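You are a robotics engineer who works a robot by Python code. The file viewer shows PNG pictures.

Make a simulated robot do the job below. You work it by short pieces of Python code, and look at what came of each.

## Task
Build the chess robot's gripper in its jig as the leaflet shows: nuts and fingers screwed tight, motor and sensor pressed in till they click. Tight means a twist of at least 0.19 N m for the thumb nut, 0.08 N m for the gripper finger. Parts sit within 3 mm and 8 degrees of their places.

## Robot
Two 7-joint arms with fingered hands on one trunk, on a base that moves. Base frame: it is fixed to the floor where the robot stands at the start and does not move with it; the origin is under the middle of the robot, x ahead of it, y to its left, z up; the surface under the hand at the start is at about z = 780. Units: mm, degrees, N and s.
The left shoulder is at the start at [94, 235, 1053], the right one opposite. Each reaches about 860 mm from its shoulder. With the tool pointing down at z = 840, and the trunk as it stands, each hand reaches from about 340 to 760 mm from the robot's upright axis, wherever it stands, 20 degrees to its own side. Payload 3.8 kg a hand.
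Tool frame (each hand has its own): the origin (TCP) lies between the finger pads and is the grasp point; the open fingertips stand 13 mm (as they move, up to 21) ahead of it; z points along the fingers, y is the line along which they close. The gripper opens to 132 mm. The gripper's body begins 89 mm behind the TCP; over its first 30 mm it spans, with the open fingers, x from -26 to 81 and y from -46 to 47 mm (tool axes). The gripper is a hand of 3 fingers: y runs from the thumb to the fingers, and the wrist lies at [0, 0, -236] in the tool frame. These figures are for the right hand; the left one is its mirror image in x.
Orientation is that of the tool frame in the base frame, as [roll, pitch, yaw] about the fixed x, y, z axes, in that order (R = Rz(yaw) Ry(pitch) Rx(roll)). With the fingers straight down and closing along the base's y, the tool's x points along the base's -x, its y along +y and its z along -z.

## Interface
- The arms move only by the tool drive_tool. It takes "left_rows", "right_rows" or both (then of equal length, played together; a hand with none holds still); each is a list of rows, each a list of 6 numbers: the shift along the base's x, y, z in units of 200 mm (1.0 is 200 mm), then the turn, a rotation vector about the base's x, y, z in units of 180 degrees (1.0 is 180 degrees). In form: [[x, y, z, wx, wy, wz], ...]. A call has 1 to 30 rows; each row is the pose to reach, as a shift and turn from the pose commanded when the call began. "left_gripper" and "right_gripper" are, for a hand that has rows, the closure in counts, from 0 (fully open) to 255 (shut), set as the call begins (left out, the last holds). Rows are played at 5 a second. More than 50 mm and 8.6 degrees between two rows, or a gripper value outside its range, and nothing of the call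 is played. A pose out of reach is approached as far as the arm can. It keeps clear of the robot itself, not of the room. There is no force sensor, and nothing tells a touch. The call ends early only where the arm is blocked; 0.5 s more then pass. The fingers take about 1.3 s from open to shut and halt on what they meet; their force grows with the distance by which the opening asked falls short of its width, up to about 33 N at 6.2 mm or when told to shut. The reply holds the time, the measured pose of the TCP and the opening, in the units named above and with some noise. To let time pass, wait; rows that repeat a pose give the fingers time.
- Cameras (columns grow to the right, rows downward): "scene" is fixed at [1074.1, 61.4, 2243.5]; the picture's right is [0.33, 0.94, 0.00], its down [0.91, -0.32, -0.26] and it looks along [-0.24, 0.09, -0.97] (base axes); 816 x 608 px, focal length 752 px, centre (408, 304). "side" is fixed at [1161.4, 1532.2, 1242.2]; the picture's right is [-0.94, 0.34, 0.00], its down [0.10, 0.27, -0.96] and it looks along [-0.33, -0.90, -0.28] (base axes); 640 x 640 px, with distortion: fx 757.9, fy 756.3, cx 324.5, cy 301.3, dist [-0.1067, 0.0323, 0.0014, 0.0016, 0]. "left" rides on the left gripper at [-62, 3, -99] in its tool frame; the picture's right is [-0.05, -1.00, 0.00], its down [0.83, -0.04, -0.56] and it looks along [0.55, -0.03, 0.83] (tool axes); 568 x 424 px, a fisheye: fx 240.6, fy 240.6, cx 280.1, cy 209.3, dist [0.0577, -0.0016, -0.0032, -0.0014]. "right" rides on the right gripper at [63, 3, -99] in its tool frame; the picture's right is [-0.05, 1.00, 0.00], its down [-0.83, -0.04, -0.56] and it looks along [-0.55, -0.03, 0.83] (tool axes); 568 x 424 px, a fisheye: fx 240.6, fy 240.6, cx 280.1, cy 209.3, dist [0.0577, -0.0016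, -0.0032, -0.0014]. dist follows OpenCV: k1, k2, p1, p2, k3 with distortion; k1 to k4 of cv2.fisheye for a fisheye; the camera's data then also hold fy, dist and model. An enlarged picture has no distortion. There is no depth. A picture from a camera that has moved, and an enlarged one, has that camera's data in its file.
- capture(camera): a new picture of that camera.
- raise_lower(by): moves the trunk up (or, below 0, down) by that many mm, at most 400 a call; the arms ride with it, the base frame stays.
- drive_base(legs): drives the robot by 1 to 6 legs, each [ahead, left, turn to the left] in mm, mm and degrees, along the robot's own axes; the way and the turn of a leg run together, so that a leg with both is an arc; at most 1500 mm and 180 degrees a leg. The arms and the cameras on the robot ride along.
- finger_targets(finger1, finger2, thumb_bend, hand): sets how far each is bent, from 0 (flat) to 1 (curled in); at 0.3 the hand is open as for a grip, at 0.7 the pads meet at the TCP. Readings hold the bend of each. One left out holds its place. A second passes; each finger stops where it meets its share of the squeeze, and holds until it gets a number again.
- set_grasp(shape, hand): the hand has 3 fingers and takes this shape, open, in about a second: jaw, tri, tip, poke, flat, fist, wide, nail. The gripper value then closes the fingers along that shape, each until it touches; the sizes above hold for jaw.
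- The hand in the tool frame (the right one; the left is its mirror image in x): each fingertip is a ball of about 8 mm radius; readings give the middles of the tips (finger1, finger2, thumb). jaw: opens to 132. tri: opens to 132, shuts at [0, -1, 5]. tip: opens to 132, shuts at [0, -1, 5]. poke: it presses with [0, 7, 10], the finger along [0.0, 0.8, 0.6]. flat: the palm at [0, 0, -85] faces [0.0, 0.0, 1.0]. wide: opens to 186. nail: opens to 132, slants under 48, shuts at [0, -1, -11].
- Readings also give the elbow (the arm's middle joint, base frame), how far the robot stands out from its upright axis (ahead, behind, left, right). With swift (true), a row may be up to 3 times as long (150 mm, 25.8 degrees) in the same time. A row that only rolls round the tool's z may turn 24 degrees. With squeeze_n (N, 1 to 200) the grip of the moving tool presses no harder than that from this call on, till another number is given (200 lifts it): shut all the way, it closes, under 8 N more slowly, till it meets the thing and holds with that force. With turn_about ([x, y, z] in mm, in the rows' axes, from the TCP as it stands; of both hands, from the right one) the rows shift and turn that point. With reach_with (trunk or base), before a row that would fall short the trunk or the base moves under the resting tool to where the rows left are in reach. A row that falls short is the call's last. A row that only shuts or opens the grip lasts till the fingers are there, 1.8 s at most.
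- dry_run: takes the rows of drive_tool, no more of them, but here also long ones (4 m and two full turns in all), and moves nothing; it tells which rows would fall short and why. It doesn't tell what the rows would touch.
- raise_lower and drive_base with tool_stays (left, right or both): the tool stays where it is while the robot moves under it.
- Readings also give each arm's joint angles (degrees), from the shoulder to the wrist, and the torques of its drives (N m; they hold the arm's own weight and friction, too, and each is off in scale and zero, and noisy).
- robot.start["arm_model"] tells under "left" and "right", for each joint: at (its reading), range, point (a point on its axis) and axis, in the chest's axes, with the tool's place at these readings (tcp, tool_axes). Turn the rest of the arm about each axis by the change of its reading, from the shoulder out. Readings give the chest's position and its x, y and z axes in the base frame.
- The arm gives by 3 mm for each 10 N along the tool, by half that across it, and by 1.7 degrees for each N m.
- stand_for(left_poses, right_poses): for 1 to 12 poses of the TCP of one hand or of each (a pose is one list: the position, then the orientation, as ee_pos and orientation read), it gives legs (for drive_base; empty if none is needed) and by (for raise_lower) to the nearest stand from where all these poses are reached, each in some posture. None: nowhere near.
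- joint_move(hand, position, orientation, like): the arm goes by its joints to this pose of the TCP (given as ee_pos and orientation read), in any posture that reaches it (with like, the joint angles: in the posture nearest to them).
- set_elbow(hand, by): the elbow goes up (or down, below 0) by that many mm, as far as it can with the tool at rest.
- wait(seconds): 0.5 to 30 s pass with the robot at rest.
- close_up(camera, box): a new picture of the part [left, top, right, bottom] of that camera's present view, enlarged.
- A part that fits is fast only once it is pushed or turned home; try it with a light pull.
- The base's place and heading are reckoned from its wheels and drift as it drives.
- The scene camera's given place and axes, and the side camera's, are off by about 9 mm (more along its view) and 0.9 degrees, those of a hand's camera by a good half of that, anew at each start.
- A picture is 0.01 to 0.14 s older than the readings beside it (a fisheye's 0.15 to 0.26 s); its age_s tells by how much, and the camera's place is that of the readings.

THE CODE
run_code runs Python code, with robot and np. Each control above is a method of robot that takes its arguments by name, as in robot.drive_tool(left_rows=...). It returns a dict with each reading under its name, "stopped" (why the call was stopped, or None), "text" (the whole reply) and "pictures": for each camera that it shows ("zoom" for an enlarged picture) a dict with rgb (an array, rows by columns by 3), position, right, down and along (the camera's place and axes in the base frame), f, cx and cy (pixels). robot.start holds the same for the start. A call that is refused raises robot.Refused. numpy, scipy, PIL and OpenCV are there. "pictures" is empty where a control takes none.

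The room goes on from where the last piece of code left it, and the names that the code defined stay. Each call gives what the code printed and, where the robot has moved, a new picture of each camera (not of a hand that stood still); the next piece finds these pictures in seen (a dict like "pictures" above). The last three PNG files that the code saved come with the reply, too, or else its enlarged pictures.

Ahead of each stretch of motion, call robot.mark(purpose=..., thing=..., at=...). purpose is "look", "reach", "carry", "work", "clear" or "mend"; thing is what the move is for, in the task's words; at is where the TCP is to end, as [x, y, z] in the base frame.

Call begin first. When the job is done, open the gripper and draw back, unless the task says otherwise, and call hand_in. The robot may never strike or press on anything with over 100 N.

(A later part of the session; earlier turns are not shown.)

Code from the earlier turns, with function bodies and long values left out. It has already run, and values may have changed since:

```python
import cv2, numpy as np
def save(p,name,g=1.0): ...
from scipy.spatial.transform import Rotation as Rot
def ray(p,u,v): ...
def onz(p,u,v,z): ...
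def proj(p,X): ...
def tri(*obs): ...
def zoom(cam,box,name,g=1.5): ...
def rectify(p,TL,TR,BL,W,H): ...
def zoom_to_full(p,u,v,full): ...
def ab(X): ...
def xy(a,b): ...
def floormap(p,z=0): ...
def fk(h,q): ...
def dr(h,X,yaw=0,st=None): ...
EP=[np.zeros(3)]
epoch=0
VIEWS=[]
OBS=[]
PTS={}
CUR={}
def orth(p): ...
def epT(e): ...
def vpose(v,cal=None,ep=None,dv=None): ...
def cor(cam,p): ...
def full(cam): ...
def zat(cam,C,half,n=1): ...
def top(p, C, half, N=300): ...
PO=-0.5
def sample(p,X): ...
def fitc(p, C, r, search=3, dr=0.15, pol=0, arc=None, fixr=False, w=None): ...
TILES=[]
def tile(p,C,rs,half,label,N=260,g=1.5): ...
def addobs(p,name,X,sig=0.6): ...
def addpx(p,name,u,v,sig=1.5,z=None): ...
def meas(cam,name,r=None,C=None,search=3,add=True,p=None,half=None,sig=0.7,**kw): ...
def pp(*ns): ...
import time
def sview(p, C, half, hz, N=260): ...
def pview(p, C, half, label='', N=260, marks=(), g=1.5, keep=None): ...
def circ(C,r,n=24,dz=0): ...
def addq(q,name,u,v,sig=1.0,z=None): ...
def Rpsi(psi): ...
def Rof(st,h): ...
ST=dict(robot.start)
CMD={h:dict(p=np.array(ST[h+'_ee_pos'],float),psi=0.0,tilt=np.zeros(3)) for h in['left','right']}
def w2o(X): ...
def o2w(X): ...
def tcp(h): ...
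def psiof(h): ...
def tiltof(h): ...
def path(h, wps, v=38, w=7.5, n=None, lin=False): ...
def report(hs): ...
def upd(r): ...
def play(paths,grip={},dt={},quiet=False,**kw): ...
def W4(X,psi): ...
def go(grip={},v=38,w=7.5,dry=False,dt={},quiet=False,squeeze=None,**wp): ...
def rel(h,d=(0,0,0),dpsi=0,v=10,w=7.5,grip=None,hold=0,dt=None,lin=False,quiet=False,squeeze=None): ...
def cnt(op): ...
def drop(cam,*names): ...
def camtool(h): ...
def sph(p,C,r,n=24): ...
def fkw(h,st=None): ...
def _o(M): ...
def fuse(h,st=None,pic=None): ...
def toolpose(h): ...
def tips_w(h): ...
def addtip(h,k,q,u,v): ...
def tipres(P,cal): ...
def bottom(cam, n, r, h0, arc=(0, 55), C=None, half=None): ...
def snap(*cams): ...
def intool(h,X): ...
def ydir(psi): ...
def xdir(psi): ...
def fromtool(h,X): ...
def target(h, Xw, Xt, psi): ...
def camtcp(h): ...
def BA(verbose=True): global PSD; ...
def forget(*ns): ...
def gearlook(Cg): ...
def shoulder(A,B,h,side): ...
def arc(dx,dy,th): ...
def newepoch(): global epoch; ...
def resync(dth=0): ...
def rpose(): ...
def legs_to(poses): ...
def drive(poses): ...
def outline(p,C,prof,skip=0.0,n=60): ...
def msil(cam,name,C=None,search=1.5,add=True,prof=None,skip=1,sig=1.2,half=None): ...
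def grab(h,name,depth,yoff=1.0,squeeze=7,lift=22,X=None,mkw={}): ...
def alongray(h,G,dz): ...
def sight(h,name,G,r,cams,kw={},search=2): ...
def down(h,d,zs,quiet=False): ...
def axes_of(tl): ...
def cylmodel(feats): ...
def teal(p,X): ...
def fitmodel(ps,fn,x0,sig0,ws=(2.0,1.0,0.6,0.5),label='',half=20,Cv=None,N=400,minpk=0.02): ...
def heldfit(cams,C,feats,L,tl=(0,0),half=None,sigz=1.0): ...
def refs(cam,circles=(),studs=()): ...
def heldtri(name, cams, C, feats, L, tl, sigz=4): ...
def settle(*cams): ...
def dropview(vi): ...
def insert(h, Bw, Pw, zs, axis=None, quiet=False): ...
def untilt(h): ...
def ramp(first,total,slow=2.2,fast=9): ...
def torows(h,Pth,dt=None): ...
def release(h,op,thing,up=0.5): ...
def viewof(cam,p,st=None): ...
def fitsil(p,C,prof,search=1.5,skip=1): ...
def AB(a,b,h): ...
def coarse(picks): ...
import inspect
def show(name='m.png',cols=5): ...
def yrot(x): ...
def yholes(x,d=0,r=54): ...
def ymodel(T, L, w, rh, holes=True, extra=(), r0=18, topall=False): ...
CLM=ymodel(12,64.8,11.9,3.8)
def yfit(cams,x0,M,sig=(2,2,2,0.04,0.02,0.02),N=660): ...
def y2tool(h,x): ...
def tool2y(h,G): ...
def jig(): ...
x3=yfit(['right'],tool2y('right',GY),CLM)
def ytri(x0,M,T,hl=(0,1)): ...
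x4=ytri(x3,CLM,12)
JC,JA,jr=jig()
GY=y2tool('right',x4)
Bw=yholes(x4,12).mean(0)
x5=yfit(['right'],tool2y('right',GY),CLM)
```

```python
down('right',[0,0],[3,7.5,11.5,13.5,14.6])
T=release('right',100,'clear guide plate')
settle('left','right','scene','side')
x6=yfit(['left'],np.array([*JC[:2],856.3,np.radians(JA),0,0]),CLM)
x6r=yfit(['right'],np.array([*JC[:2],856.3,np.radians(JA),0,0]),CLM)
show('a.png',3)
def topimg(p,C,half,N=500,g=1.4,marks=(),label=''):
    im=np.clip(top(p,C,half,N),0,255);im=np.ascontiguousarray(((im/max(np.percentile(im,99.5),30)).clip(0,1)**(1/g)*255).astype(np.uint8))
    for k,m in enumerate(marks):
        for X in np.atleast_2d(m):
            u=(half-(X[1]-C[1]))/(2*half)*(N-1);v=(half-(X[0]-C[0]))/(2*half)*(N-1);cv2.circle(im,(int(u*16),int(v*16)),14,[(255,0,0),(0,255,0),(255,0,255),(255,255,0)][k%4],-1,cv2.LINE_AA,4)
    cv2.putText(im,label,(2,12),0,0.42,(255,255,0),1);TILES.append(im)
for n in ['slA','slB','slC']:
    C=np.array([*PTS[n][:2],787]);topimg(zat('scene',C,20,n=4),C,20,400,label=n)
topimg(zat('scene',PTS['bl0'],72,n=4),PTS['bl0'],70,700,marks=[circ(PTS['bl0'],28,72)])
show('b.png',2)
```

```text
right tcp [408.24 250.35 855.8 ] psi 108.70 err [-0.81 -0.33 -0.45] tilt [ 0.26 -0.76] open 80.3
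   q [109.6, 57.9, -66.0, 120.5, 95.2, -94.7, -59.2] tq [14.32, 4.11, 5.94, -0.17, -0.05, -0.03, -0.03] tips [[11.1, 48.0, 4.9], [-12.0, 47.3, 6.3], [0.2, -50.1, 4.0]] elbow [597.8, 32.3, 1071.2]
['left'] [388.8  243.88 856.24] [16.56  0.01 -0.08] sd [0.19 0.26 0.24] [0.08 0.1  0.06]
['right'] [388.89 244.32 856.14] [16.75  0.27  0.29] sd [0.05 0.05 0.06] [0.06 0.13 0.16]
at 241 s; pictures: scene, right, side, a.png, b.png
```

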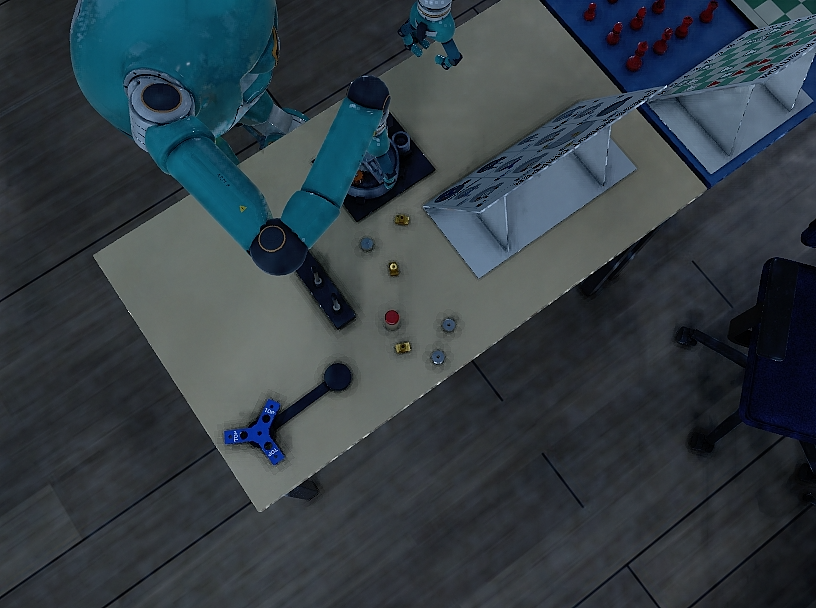

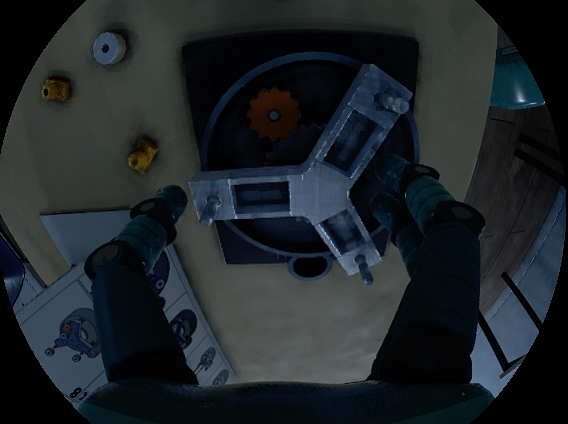

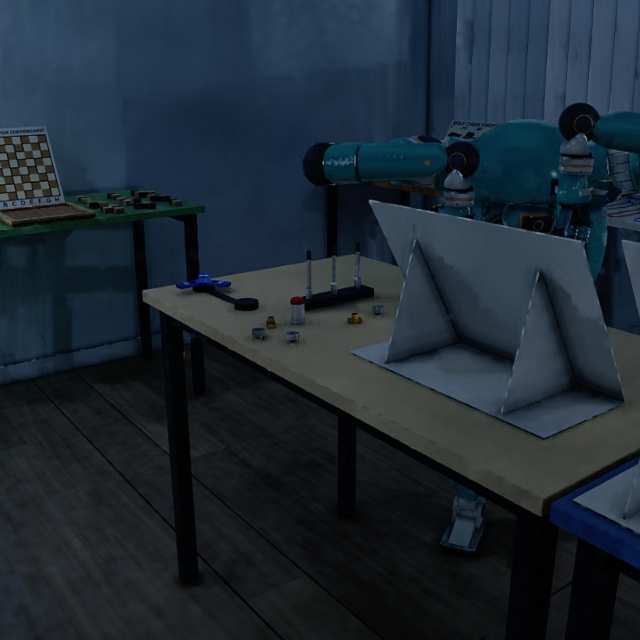

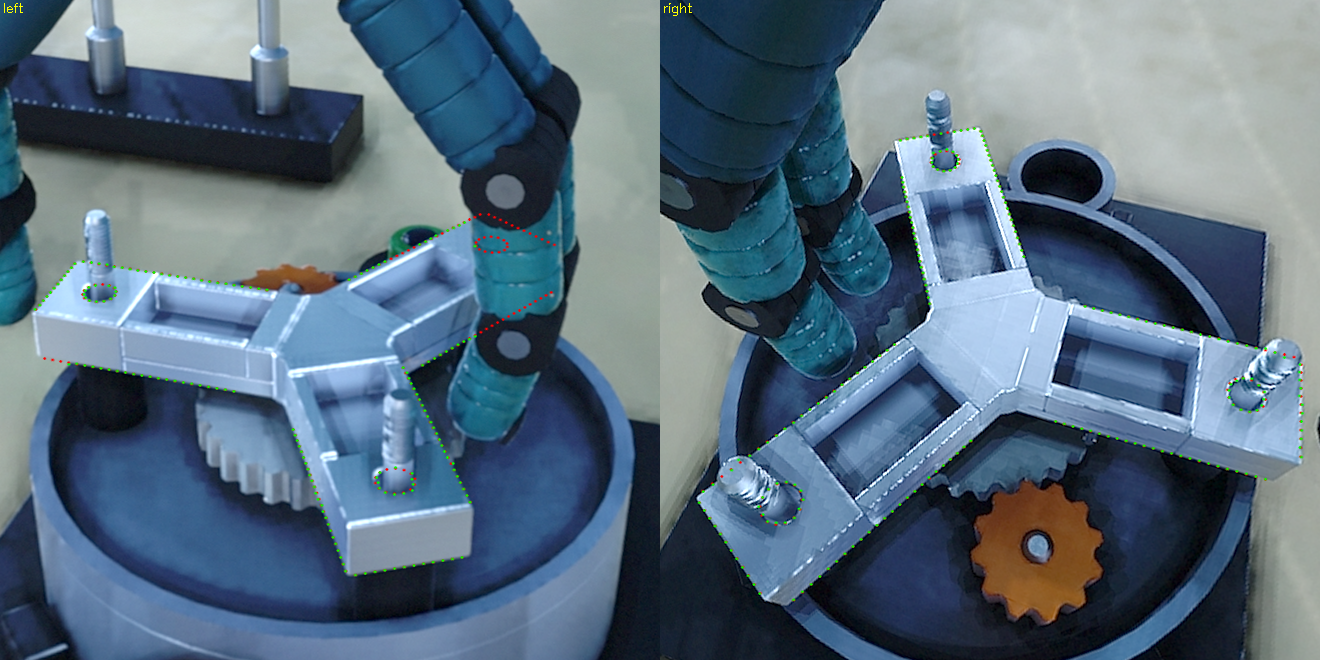

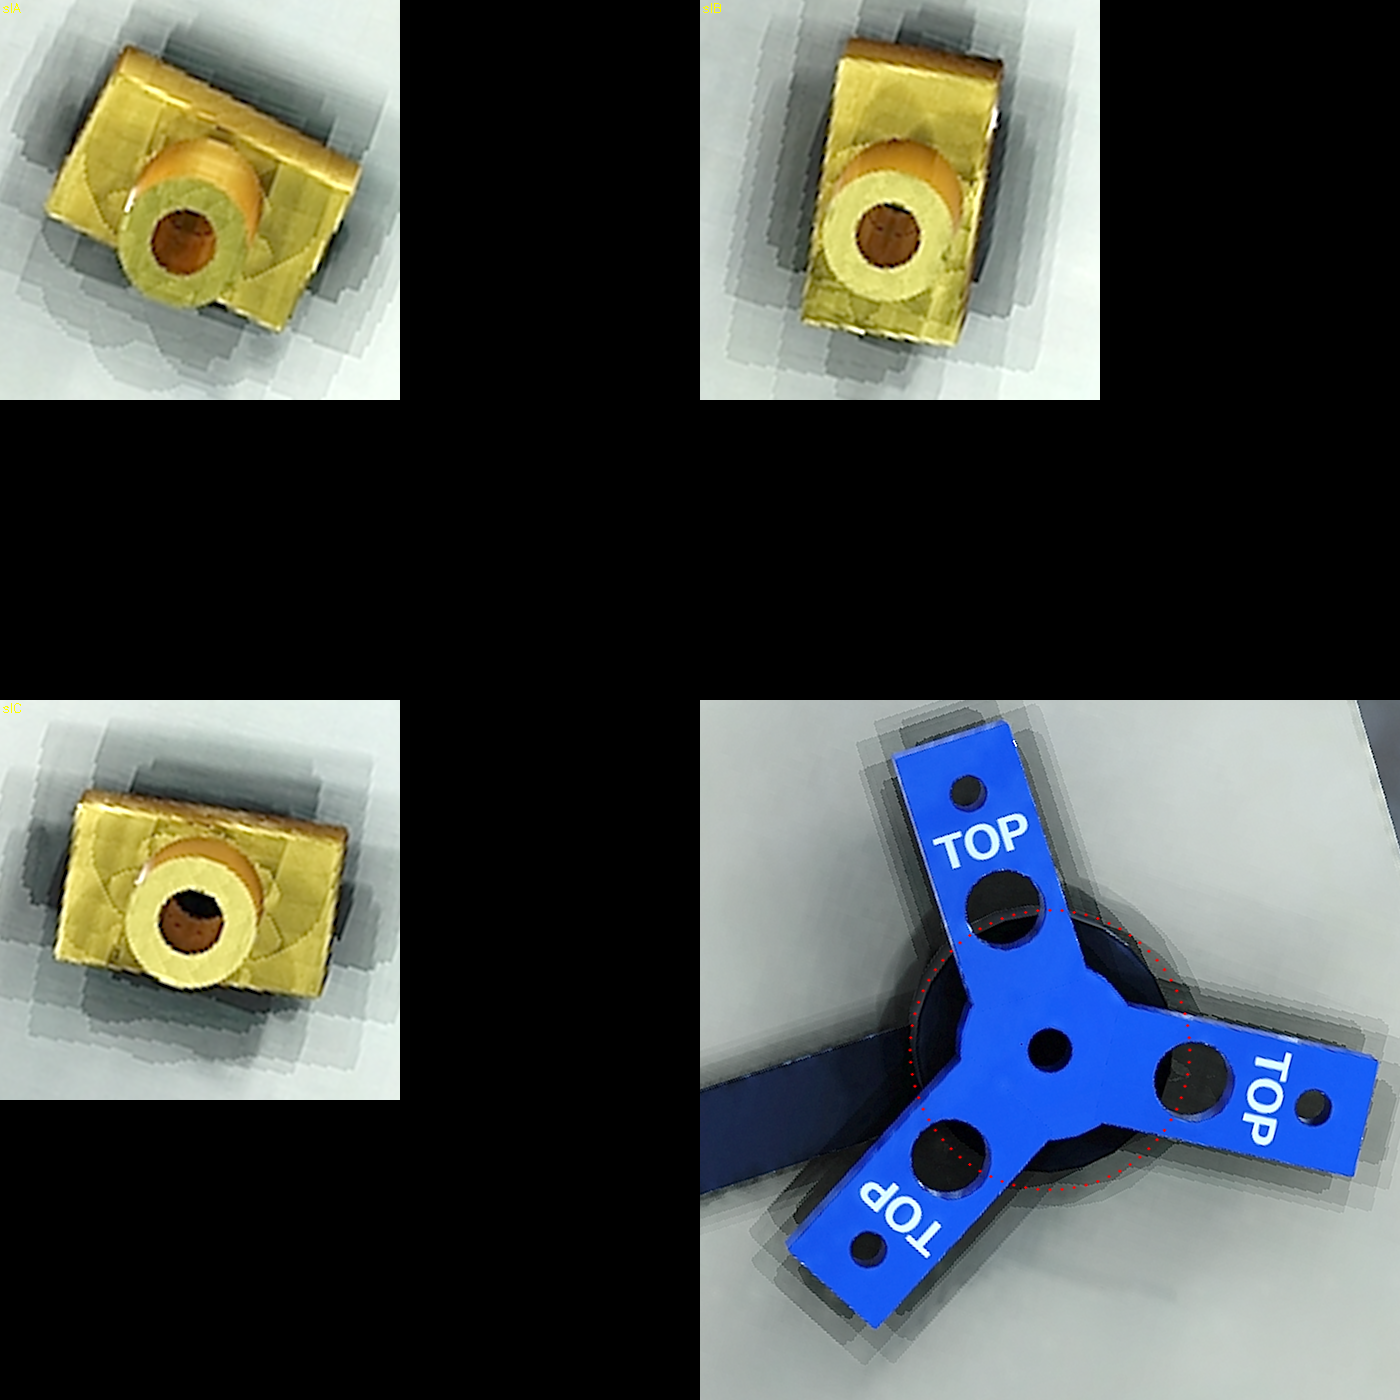

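```python
refs('right',['pinseat','nutC'],['stA','stB','stC']);meas('right','cup',search=2,arc=(180,100))
refs('left',['cup'],['stB','stC']);BA(False);show('a.png',5)
x6=yfit(['right','left'],x6,CLM);TILES.clear()
def armview(p,x,k,r=29,half=20,N=600,dz=0,marks=()):
    R=yrot(x)@Rot.from_euler('z',k*120,degrees=True).as_matrix();s=np.linspace(-half,half,N);U,V=np.meshgrid(s,s)
    X=x[:3]+np.stack([r+U,-V,0*U+dz],-1).reshape(-1,3)@R.T;uv=proj(p,X).reshape(N,N,2).astype(np.float32)
    im=np.clip(cv2.remap(np.asarray(p['rgb'],np.float32),uv[...,0]+PO,uv[...,1]+PO,cv2.INTER_CUBIC),0,255);im=np.ascontiguousarray(((im/np.percentile(im,99.5)).clip(0,1)**(1/1.4)*255).astype(np.uint8))
    for a in range(-15,16,5):
        for b_ in range(-15,16,5): cv2.circle(im,(int((a+half)/(2*half)*(N-1)*16),int((b_+half)/(2*half)*(N-1)*16)),16,(255,0,0),-1,cv2.LINE_AA,4)
    TILES.append(im)
for k in range(3):
    C=yholes(x6,0,29)[k];armview(zat('right',C,26,n=3),x6,k)
show('b.png',3)
```

```text
['right', 'left'] [388.83 244.37 856.11] [16.63  0.02 -0.08] sd [0.02 0.02 0.02] [0.02 0.03 0.04]
at 241 s; pictures: a.png, b.png
```

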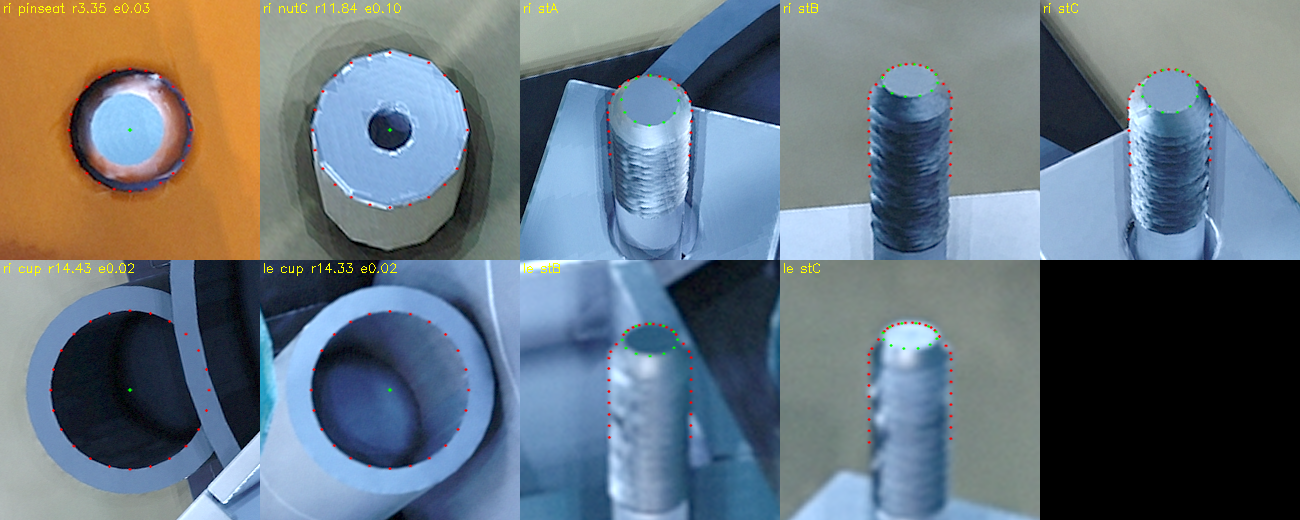

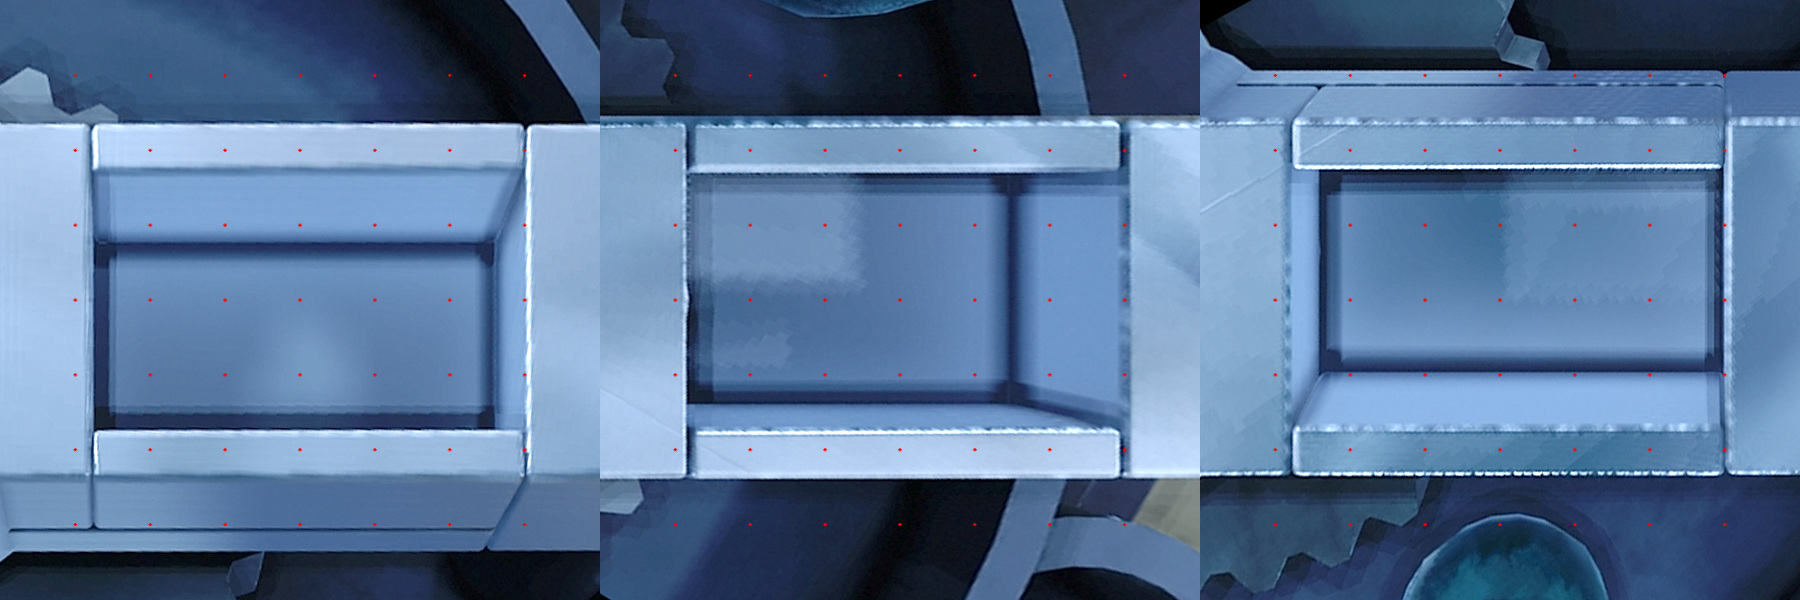

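```python
XP=x6.copy()
SLD=dict(a=13.2,b=7.8,hb=7.0,H=18.0,r=6.5,rh=3.2)
def slmodel():
    def fn(x,p):
        D=dict(SLD)
        if len(x)>6: D.update(a=x[6],b=x[7],hb=x[8],H=x[9],r=x[10])
        a,b,hb,H,r,rh=[D[k] for k in ['a','b','hb','H','r','rh']];R=yrot(x);Z=np.array([0,0,1.])
        new=p.get('key')!=id(fn)
        if new: p['cam0']=R.T@(p['position']-x[:3]);p['key']=id(fn)
        cam=p['cam0'];Xs=[];Ns=[];Ps=[]
        th=np.linspace(0,2*np.pi,36,endpoint=False);U=np.stack([np.cos(th),np.sin(th),0*th],1);Xs+=[r*U,rh*U[::2]];Ns+=[U,U[::2]];Ps+=[0]*36+[0]*18;n0=54
        ex,ey=np.eye(3)[:2]
        for N_,d,t,l,m in [(ey,b,ex,a,24),(-ey,b,ex,a,24),(ex,a,ey,b,14),(-ex,a,ey,b,14)]:
            P=N_*d+np.linspace(-1,1,m)[:,None]*t*(l-1.2)-Z*(H-hb);face=cam@N_>SLD['b' if m==24 else 'a']+3
            Xs.append(P);Ns.append(np.tile(N_,(m,1)));Ps+=[0]*m
            if face and cam@N_/np.linalg.norm(cam)>0.25: Xs.append(P-Z*hb);Ns.append(np.tile(N_ if cam[2]/np.linalg.norm(cam)>0.6 else -Z,(m,1)));Ps+=[0]*m
        X=np.vstack(Xs);Nn=np.vstack(Ns);Ps=np.array(Ps)
        if new:
            vis=np.ones(len(X),bool);s=np.linspace(0,1,30)
            for i in range(n0,len(X)):
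                d=cam-X[i];Q=X[i]+d*(s[:,None]*(-X[i,2])/d[2]);vis[i]=not((np.hypot(Q[:,0],Q[:,1])<r+1.0)&(Q[:,2]>-(H-hb))).any()
            p['vis']=vis
        v=p['vis'];return X[v]@R.T+x[:3],Nn[v]@R.T,Ps[v]
    return fn
def slfit(cams,x0,sig=(2,2,0.3,0.06,0.002,0.002),N=480,ws=(2.0,1.0,0.6,0.5)):
    ps=[zat(c,np.array(x0[:3])-[0,0,9],22,n=2) for c in cams]
    x,sd=fitmodel(ps,slmodel(),x0,np.array(sig),half=20,N=N,Cv=np.array(x0[:3])-[0,0,9],ws=ws);print(cams,x[:3],np.degrees(x[3:6]),x[6:],'sd',sd[:3],np.degrees(sd[3:6]));return x
SL={}
for n,az in [('slA',63.5),('slB',-8.4),('slC',81.7)]:
    SL[n]=slfit(['scene']+(['side'] if n=='slC' else []),[*PTS[n],np.radians(az),0,0,13.2,7.8,7,18,6.5],sig=(2,2,0.3,0.06,0.002,0.002,.5,.5,.5,.3,.3),N=400)
show('a.png')
T=o2w(CMD['right']['p'])
robot.mark(purpose='clear',thing='clear guide plate',at=[T[0],T[1],900])
rel('right',[0,0,42],v=22,quiet=True)
S=PTS['slA'];robot.mark(purpose='reach',thing='slider',at=[S[0],S[1],800])
go(right=[[T[0]+30,T[1]+4,908,96],[S[0]-12,S[1]-3,897,70],[S[0],S[1],860,63.5],[S[0],S[1],828,63.5]],dt=untilt('right'),grip={'right':cnt(26)},v=30)
settle('right','left')
x=slfit(['right'],[*SL['slA'][:6],13.2,7.8,7,18,6.5],sig=(2,2,0.3,0.06,0.002,0.002,.5,.5,.5,.3,.3),N=600)
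t=toolpose('right')[0];pview(zat('left',t,80),t-[0,0,-10],70,'left',N=600)
show('b.png')
```

```text
['scene'] [519.5  275.95 798.06] [62.44  0.01 -0.04] [13.51  7.89  7.32 17.75  6.47] sd [0.12 0.05 0.3 ] [0.24 0.11 0.12]
['scene'] [613.61 224.51 798.06] [-8.76  0.04  0.04] [13.39  8.09  6.92 17.82  6.48] sd [0.1  0.05 0.3 ] [0.27 0.12 0.12]
['scene', 'side'] [773.89 188.06 797.86] [81.19 -0.12  0.01] [13.45  7.84  8.72 18.96  6.5 ] sd [0.03 0.03 0.03] [0.24 0.17 0.11]
right tcp [518.24 274.53 828.2 ] psi 65.30 err [-1.2  -1.36  0.2 ] tilt [-0.13 -0.27] open 24.7
   q [105.5, 64.1, -68.6, 105.4, 91.6, -90.5, -38.0] tq [14.92, 5.43, 5.43, -0.19, 0.08, 0.02, -0.17] tips [[11.9, 21.0, 4.5], [-12.2, 19.9, 4.3], [-0.3, -22.2, 3.4]] elbow [610.2, -3.8, 1064.8]
['right'] [519.31 276.36 798.41] [62.65 -0.23  0.01] [14.77  8.12  0.01 13.32  6.47] sd [0.15 0.26 0.65] [0.12 0.16 0.12]
at 245 s; pictures: scene, right, side, a.png, b.png
```

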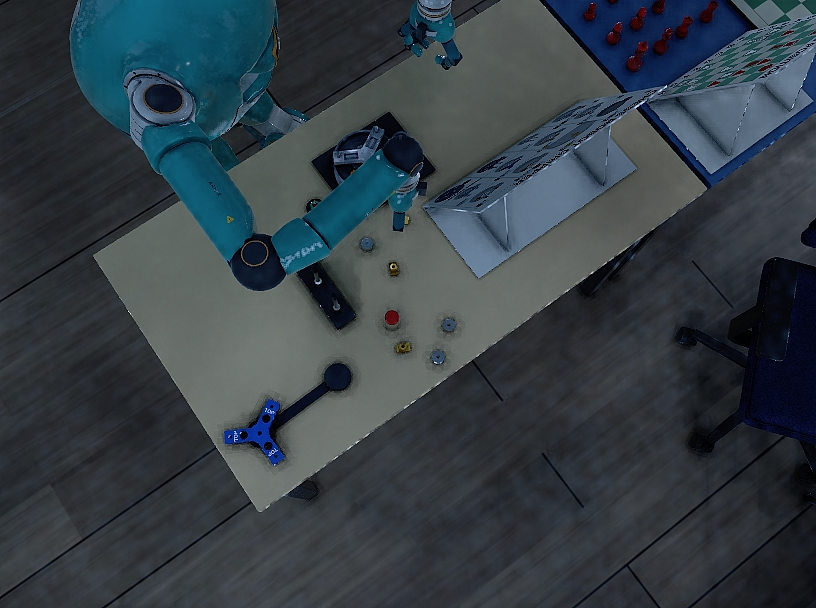

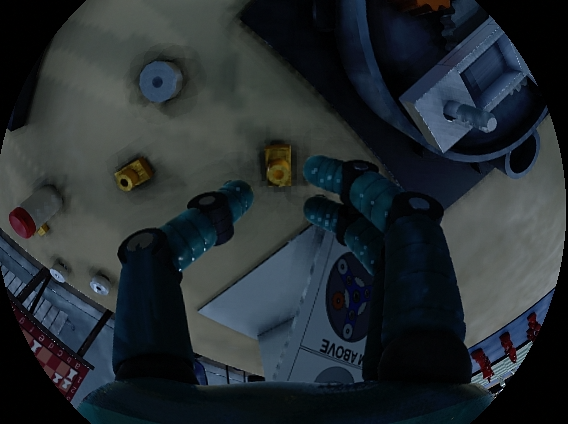

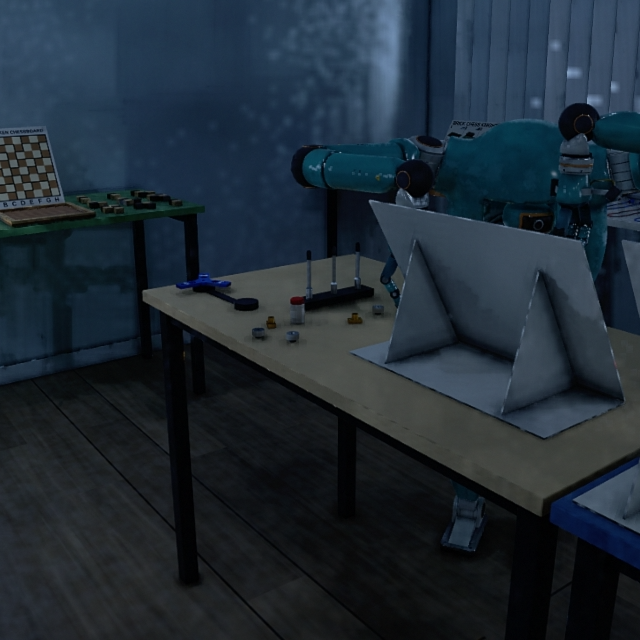

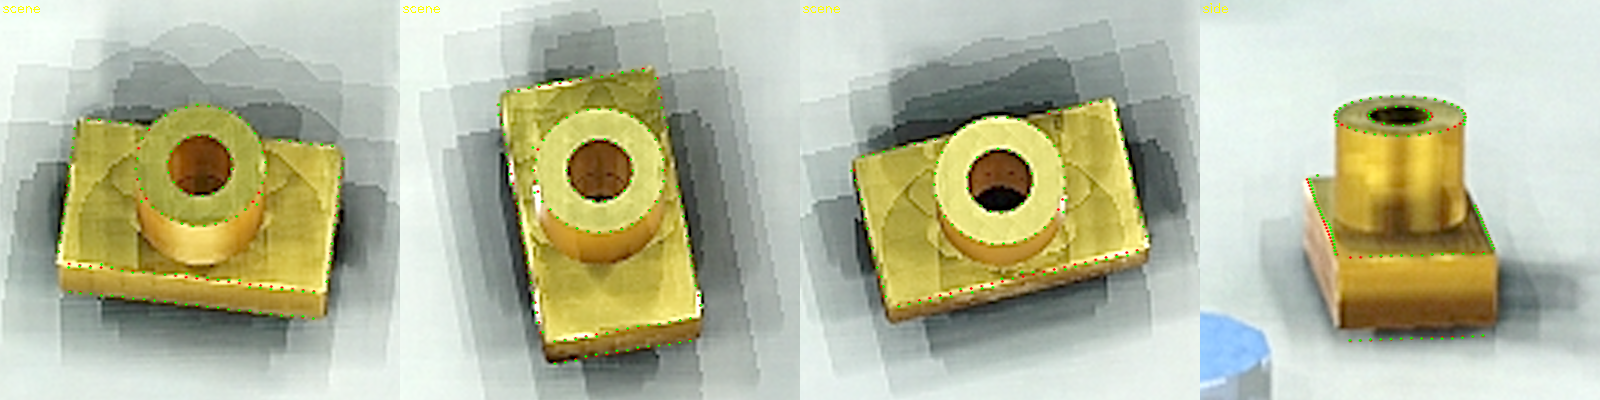

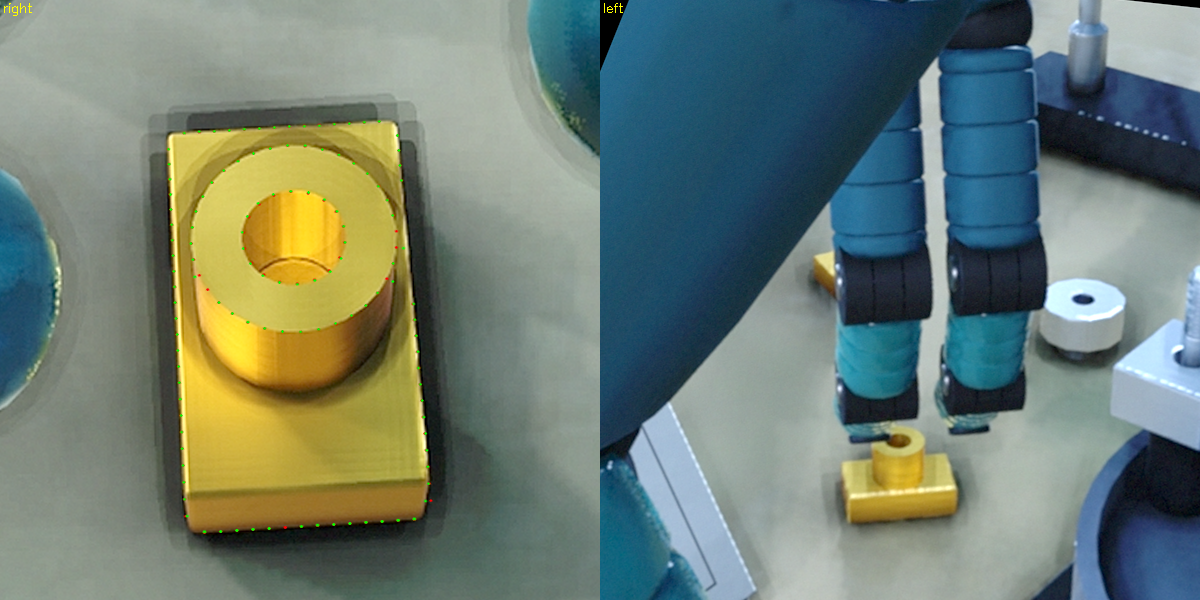

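```python
SLD.update(a=13.5,b=7.95,hb=7.4,H=17.8)
snap('side','left','right');t,R=toolpose('right')
Xt=fromtool('right',[0,-32,-5])
grid=np.array([fromtool('right',[0,y,z]) for y in range(-70,1,10) for z in range(-40,21,10)])
pview(zat('side',Xt,50,n=4),Xt,45,'side',N=800,marks=[grid,tips_w('right')],g=2)
Xf=fromtool('right',[0,22,5])
pview(zat('left',Xf,30,n=4),Xf,28,'left',N=800,marks=[np.array([fromtool('right',[x,20.5,z]) for x in(-16.5,-12,-7.5,7.5,12,16.5) for z in (4.5,12.5,14.5,16.5)])],g=2)
show('a.png')
```

```text
at 245 s; pictures: a.png
```

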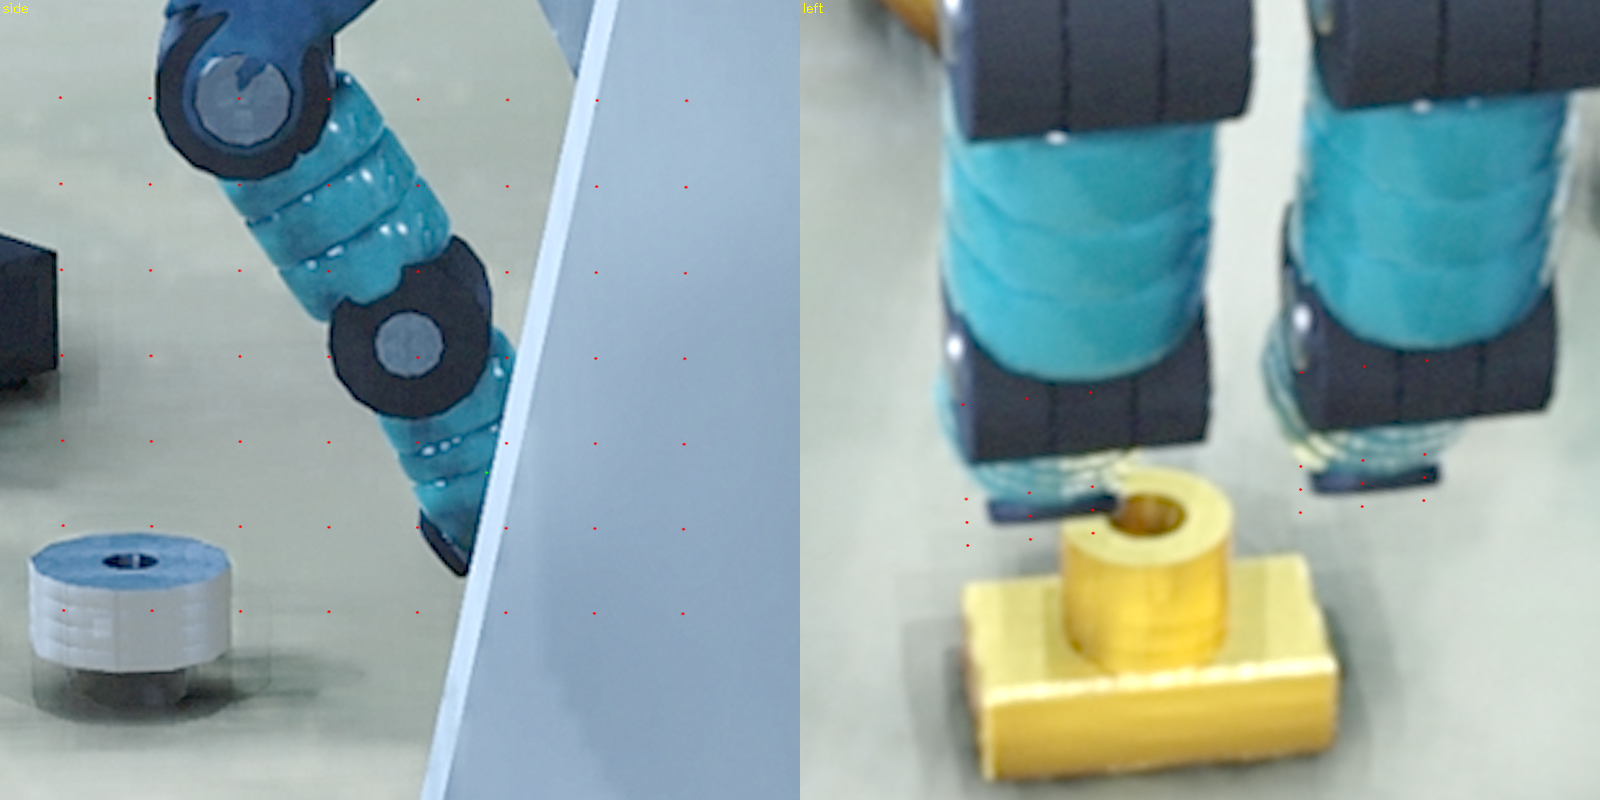

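```python
refs('right',['nutC'],['stC']);meas('right','slB',r=6.5,pol=0,search=2,add=False);meas('right','slA',search=1.5);BA(False);TILES.clear()
x=slfit(['right'],[*PTS['slA'],np.radians(62.6),0,0],sig=(2,2,2,0.06,0.002,0.002),N=600,ws=(1.2,0.8,0.5,0.4))
xl=slfit(['left'],x,sig=(1,1,1,0.06,0.002,0.002),N=600,ws=(1.2,0.8,0.5,0.4))
print(PTS['slA'],intool('right',x[:3]),toolpose('right')[0],o2w(CMD['right']['p']))
show('a.png')
```

```text
['right'] [519.67 276.15 797.39] [62.76  0.03  0.08] [] sd [0.04 0.07 0.19] [0.15 0.1  0.11]
['left'] [520.4  274.67 797.15] [62.25  0.03  0.06] [] sd [0.45 0.32 0.4 ] [0.31 0.1  0.1 ]
[519.51 275.86 798.08] [-1.69 -0.2  30.84] [518.76 274.87 828.23] [519.49 275.7  828.  ]
at 245 s; pictures: a.png
```

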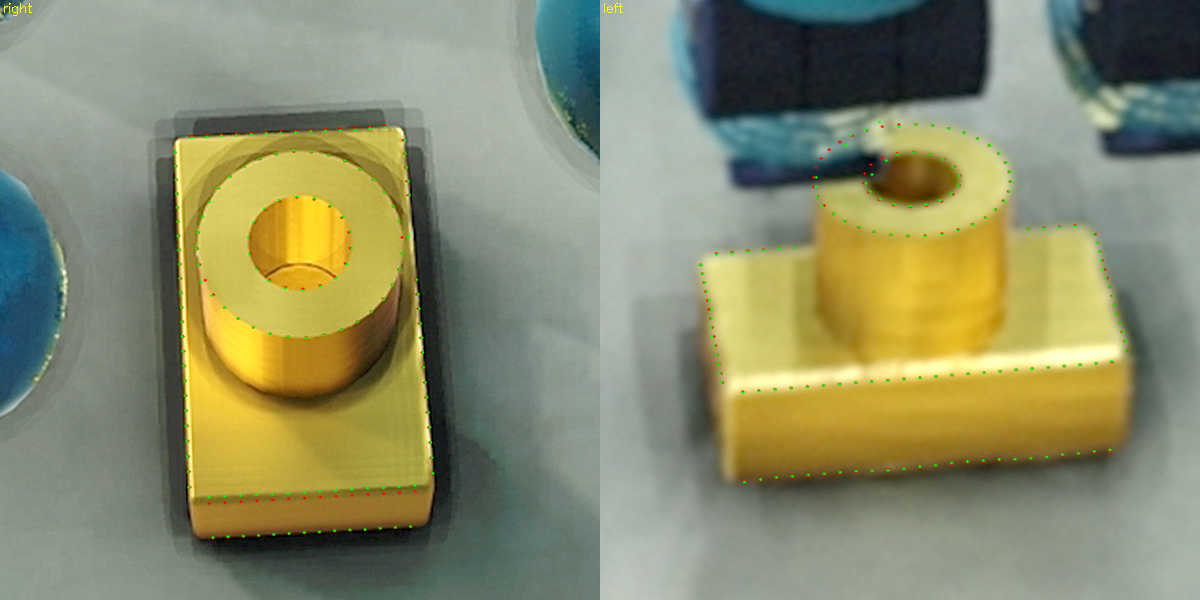

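```python
SLD.update(hb=7.9,H=17.9)
def slgrab(x,ztool=4.8,yoff=2.6,squeeze=6,lift=20,h='right'):
    t,R=toolpose(h);d=x[:3]-R@np.array([0,yoff,ztool])-t;print('shift',d)
    c=CMD[h]['p'].copy();Re,_=epT(EP[epoch]);d=Re.T@d;ps=CMD[h]['psi'];n=max(2,int(np.ceil(abs(d[2])/7)))
    u=np.linspace(0,1,n+2)[1:];uz=(1-np.cos(np.pi*u))/2
    play({h:np.array([[*(c+d*np.array([min(1,2.2*a),min(1,2.2*a),b_])),ps] for a,b_ in zip(u,uz)])},quiet=True)
    rel(h,[0,0,0],grip=255,squeeze=squeeze,hold=1)
    time.sleep(0.2);snap(h);x1=slfit([h],x,sig=(1.5,1.5,1.5,0.06,0.03,0.03),N=600,ws=(1.5,0.8,0.5,0.4));G=y2tool(h,x1);print('closed',G[0])
    if lift:
        robot.mark(purpose='carry',thing='slider',at=[JC[0],JC[1],872])
        c=CMD[h]['p'].copy();play({h:np.array([[*(c+[0,0,lift*z]),ps] for z in [0.1,0.35,0.7,0.95,1]])},quiet=True)
        time.sleep(0.3);snap(h);x1=slfit([h],tool2y(h,G),sig=(1.5,1.5,1.5,0.06,0.05,0.05),N=600,ws=(1.5,0.8,0.5,0.4));G=y2tool(h,x1);print('lifted',G[0],ST[h+'_opening'],ST[h+'_fingertips'])
    return G
x=slfit(['right'],x,sig=(2,2,2,0.06,0.002,0.002),N=600,ws=(1.2,0.8,0.5,0.4));TILES.clear()
GS=slgrab(x)
snap('left');xs=tool2y('right',GS);slfit(['left'],xs,sig=(1.5,1.5,1.5,0.06,0.05,0.05),N=600)
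show('a.png')
```

```text
['right'] [519.73 276.26 797.15] [62.76  0.05  0.09] [] sd [0.04 0.07 0.19] [0.15 0.1  0.1 ]
shift [  3.3    0.25 -26.28]
right tcp [523.18 275.51 801.2 ] psi 65.30 err [ 0.41 -0.43 -0.52] tilt [-0.13 -0.27] open 5.7
   q [104.3, 63.8, -71.3, 104.7, 89.7, -87.3, -38.7] tq [14.23, 5.03, 5.86, 0.33, 0.08, -0.03, -0.11] tips [[11.5, 8.3, 5.2], [-11.8, 7.7, 4.1], [-0.2, -10.1, 3.3]] elbow [612.2, -7.2, 1051.7]
['right'] [519.37 276.1  799.83] [59.79 -4.47  0.48] [] sd [0.09 0.16 0.34] [0.45 0.43 0.39]
closed [1.18 3.2  2.06]
['right'] [518.42 275.59 819.49] [58.9  -4.09 -0.69] [] sd [0.06 0.1  0.21] [0.43 0.35 0.28]
lifted [1.4  3.51 2.21] 3.4 [[11.5, 8.3, 5.2], [-12.7, 7.8, 4.5], [-0.1, -10.1, 2.6]]
['left'] [512.82 276.57 821.84] [ 64.46   5.61 -14.72] [] sd [1.08 0.77 0.9 ] [1.1  0.83 0.42]
at 249 s; pictures: scene, right, side, a.png
```

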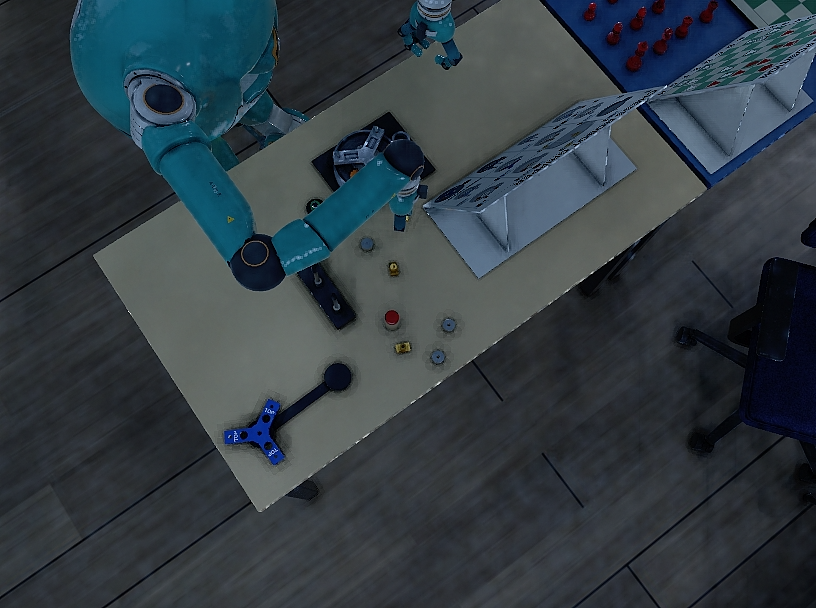

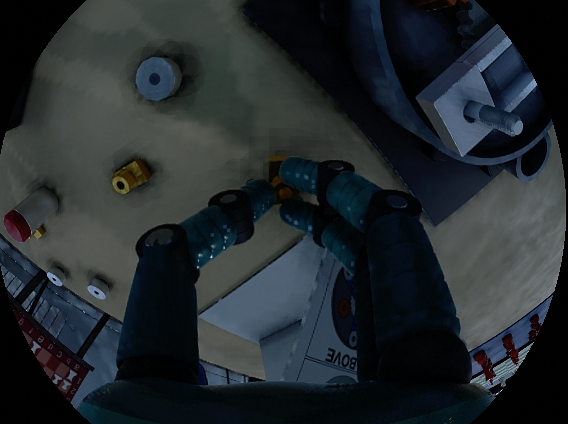

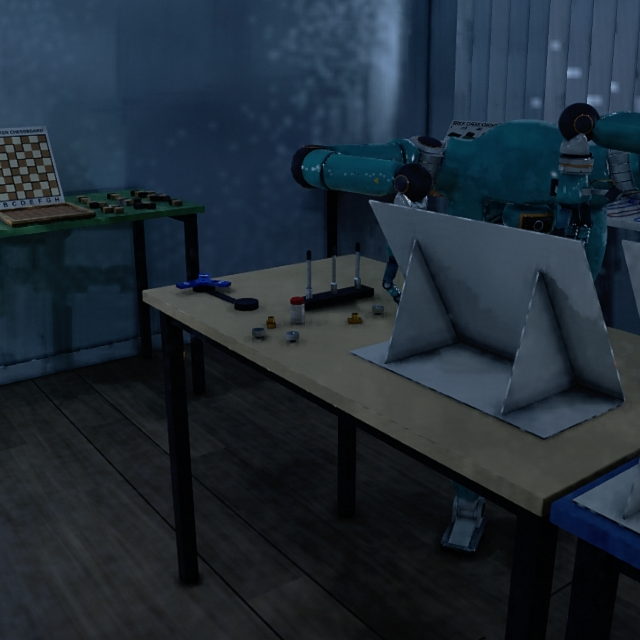

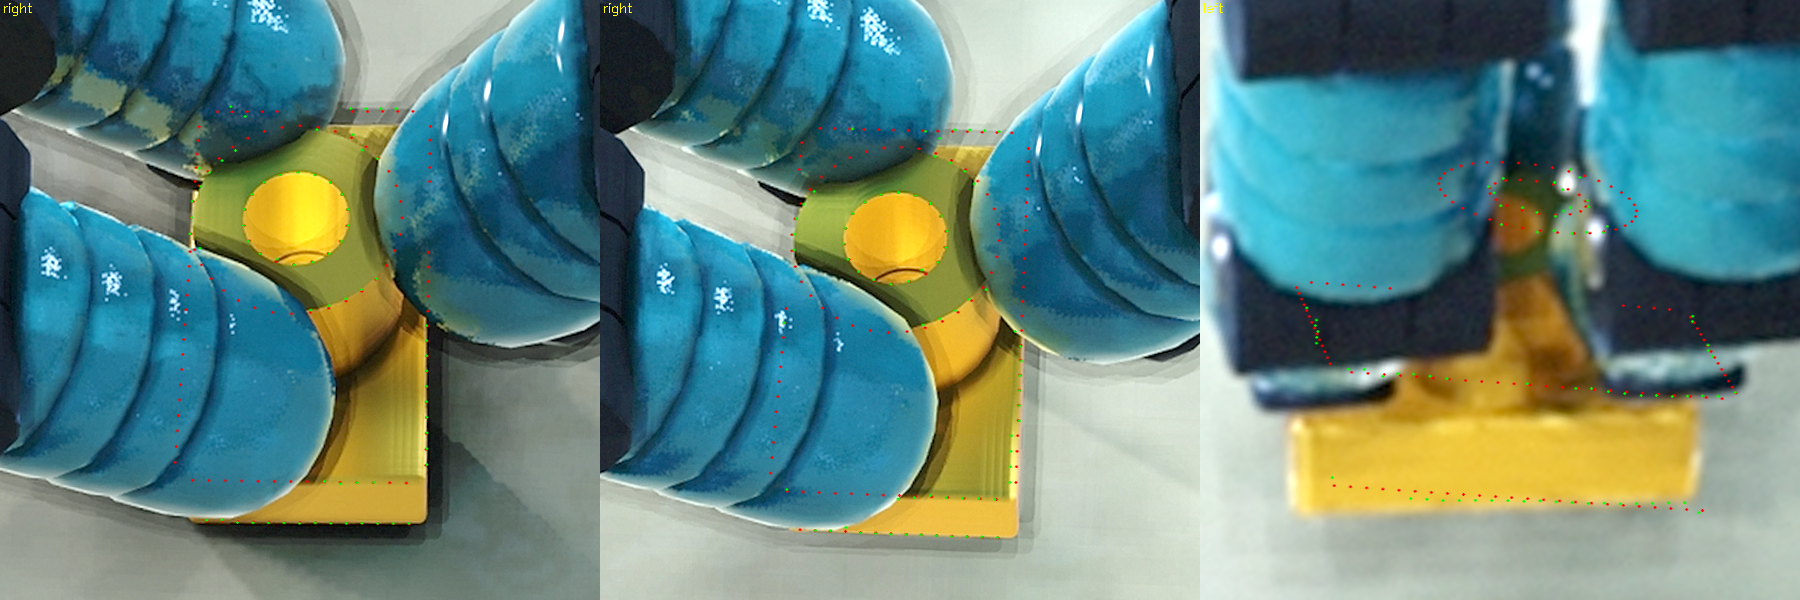

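```python
src=inspect.getsource(fitmodel).replace('def fitmodel(','def fitmodel2(').replace('minpk=0.02):','minpk=0.02,feat=None,inside=None):')
src=src.replace('d=sample(p,Y-h*Nn[:,None])-sample(p,Y+h*Nn[:,None]);','d=feat(sample(p,Y-h*Nn[:,None]))-feat(sample(p,Y+h*Nn[:,None]));')
src=src.replace("e=e*np.exp(-0.5*(t/(1.5*w))**2);","e=e*inside(p,Y-(0.3+h)*Nn[:,None])*~teal(p,Y+(0.3+h)*Nn[:,None])*np.exp(-0.5*(t/(1.5*w))**2);")
exec(src)
def goldf(c): return np.stack([1.5*(c[...,0]-c[...,2])/(c.sum(-1)+0.05),1.5*(c[...,0]-c[...,1])/(c.sum(-1)+0.05),0.35*c[...,1]],-1)
def isgold(p,X):
    c=sample(p,X);return (c[...,0]-c[...,2])/(c.sum(-1)+0.05)>0.045
def slfit(cams,x0,sig=(2,2,0.3,0.06,0.002,0.002),N=480,ws=(2.0,1.0,0.6,0.5)):
    ps=[zat(c,np.array(x0[:3])-[0,0,9],22,n=2) for c in cams]
    x,sd=fitmodel2(ps,slmodel(),x0,np.array(sig),half=20,N=N,Cv=np.array(x0[:3])-[0,0,9],ws=ws,feat=goldf,inside=isgold);print(cams,x[:3],np.degrees(x[3:6]),x[6:],'sd',sd[:3],np.degrees(sd[3:6]));return x
settle('right','left')
x0=np.array([*fromtool('right',[0,3.0,4.6]),np.radians(60),0,0])
xs=slfit(['right'],x0,sig=(1.5,1.5,1,0.06,0.04,0.04),N=600,ws=(1.5,0.8,0.5,0.4));print(y2tool('right',xs)[0])
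xs2=slfit(['right','left'],xs,sig=(1.5,1.5,1,0.06,0.04,0.04),N=600,ws=(1.5,0.8,0.5,0.4));print(y2tool('right',xs2)[0])
show('a.png')
```

```text
['right'] [518.66 276.57 817.82] [58.88 -4.87  0.98] [] sd [0.09 0.16 0.33] [0.53 0.52 0.43]
[0.45 3.75 3.84]
['right', 'left'] [518.73 276.51 818.13] [58.34 -2.14 -0.28] [] sd [0.06 0.04 0.04] [0.35 0.3  0.29]
[0.47 3.66 3.52]
at 250 s; pictures: scene, side, a.png
```

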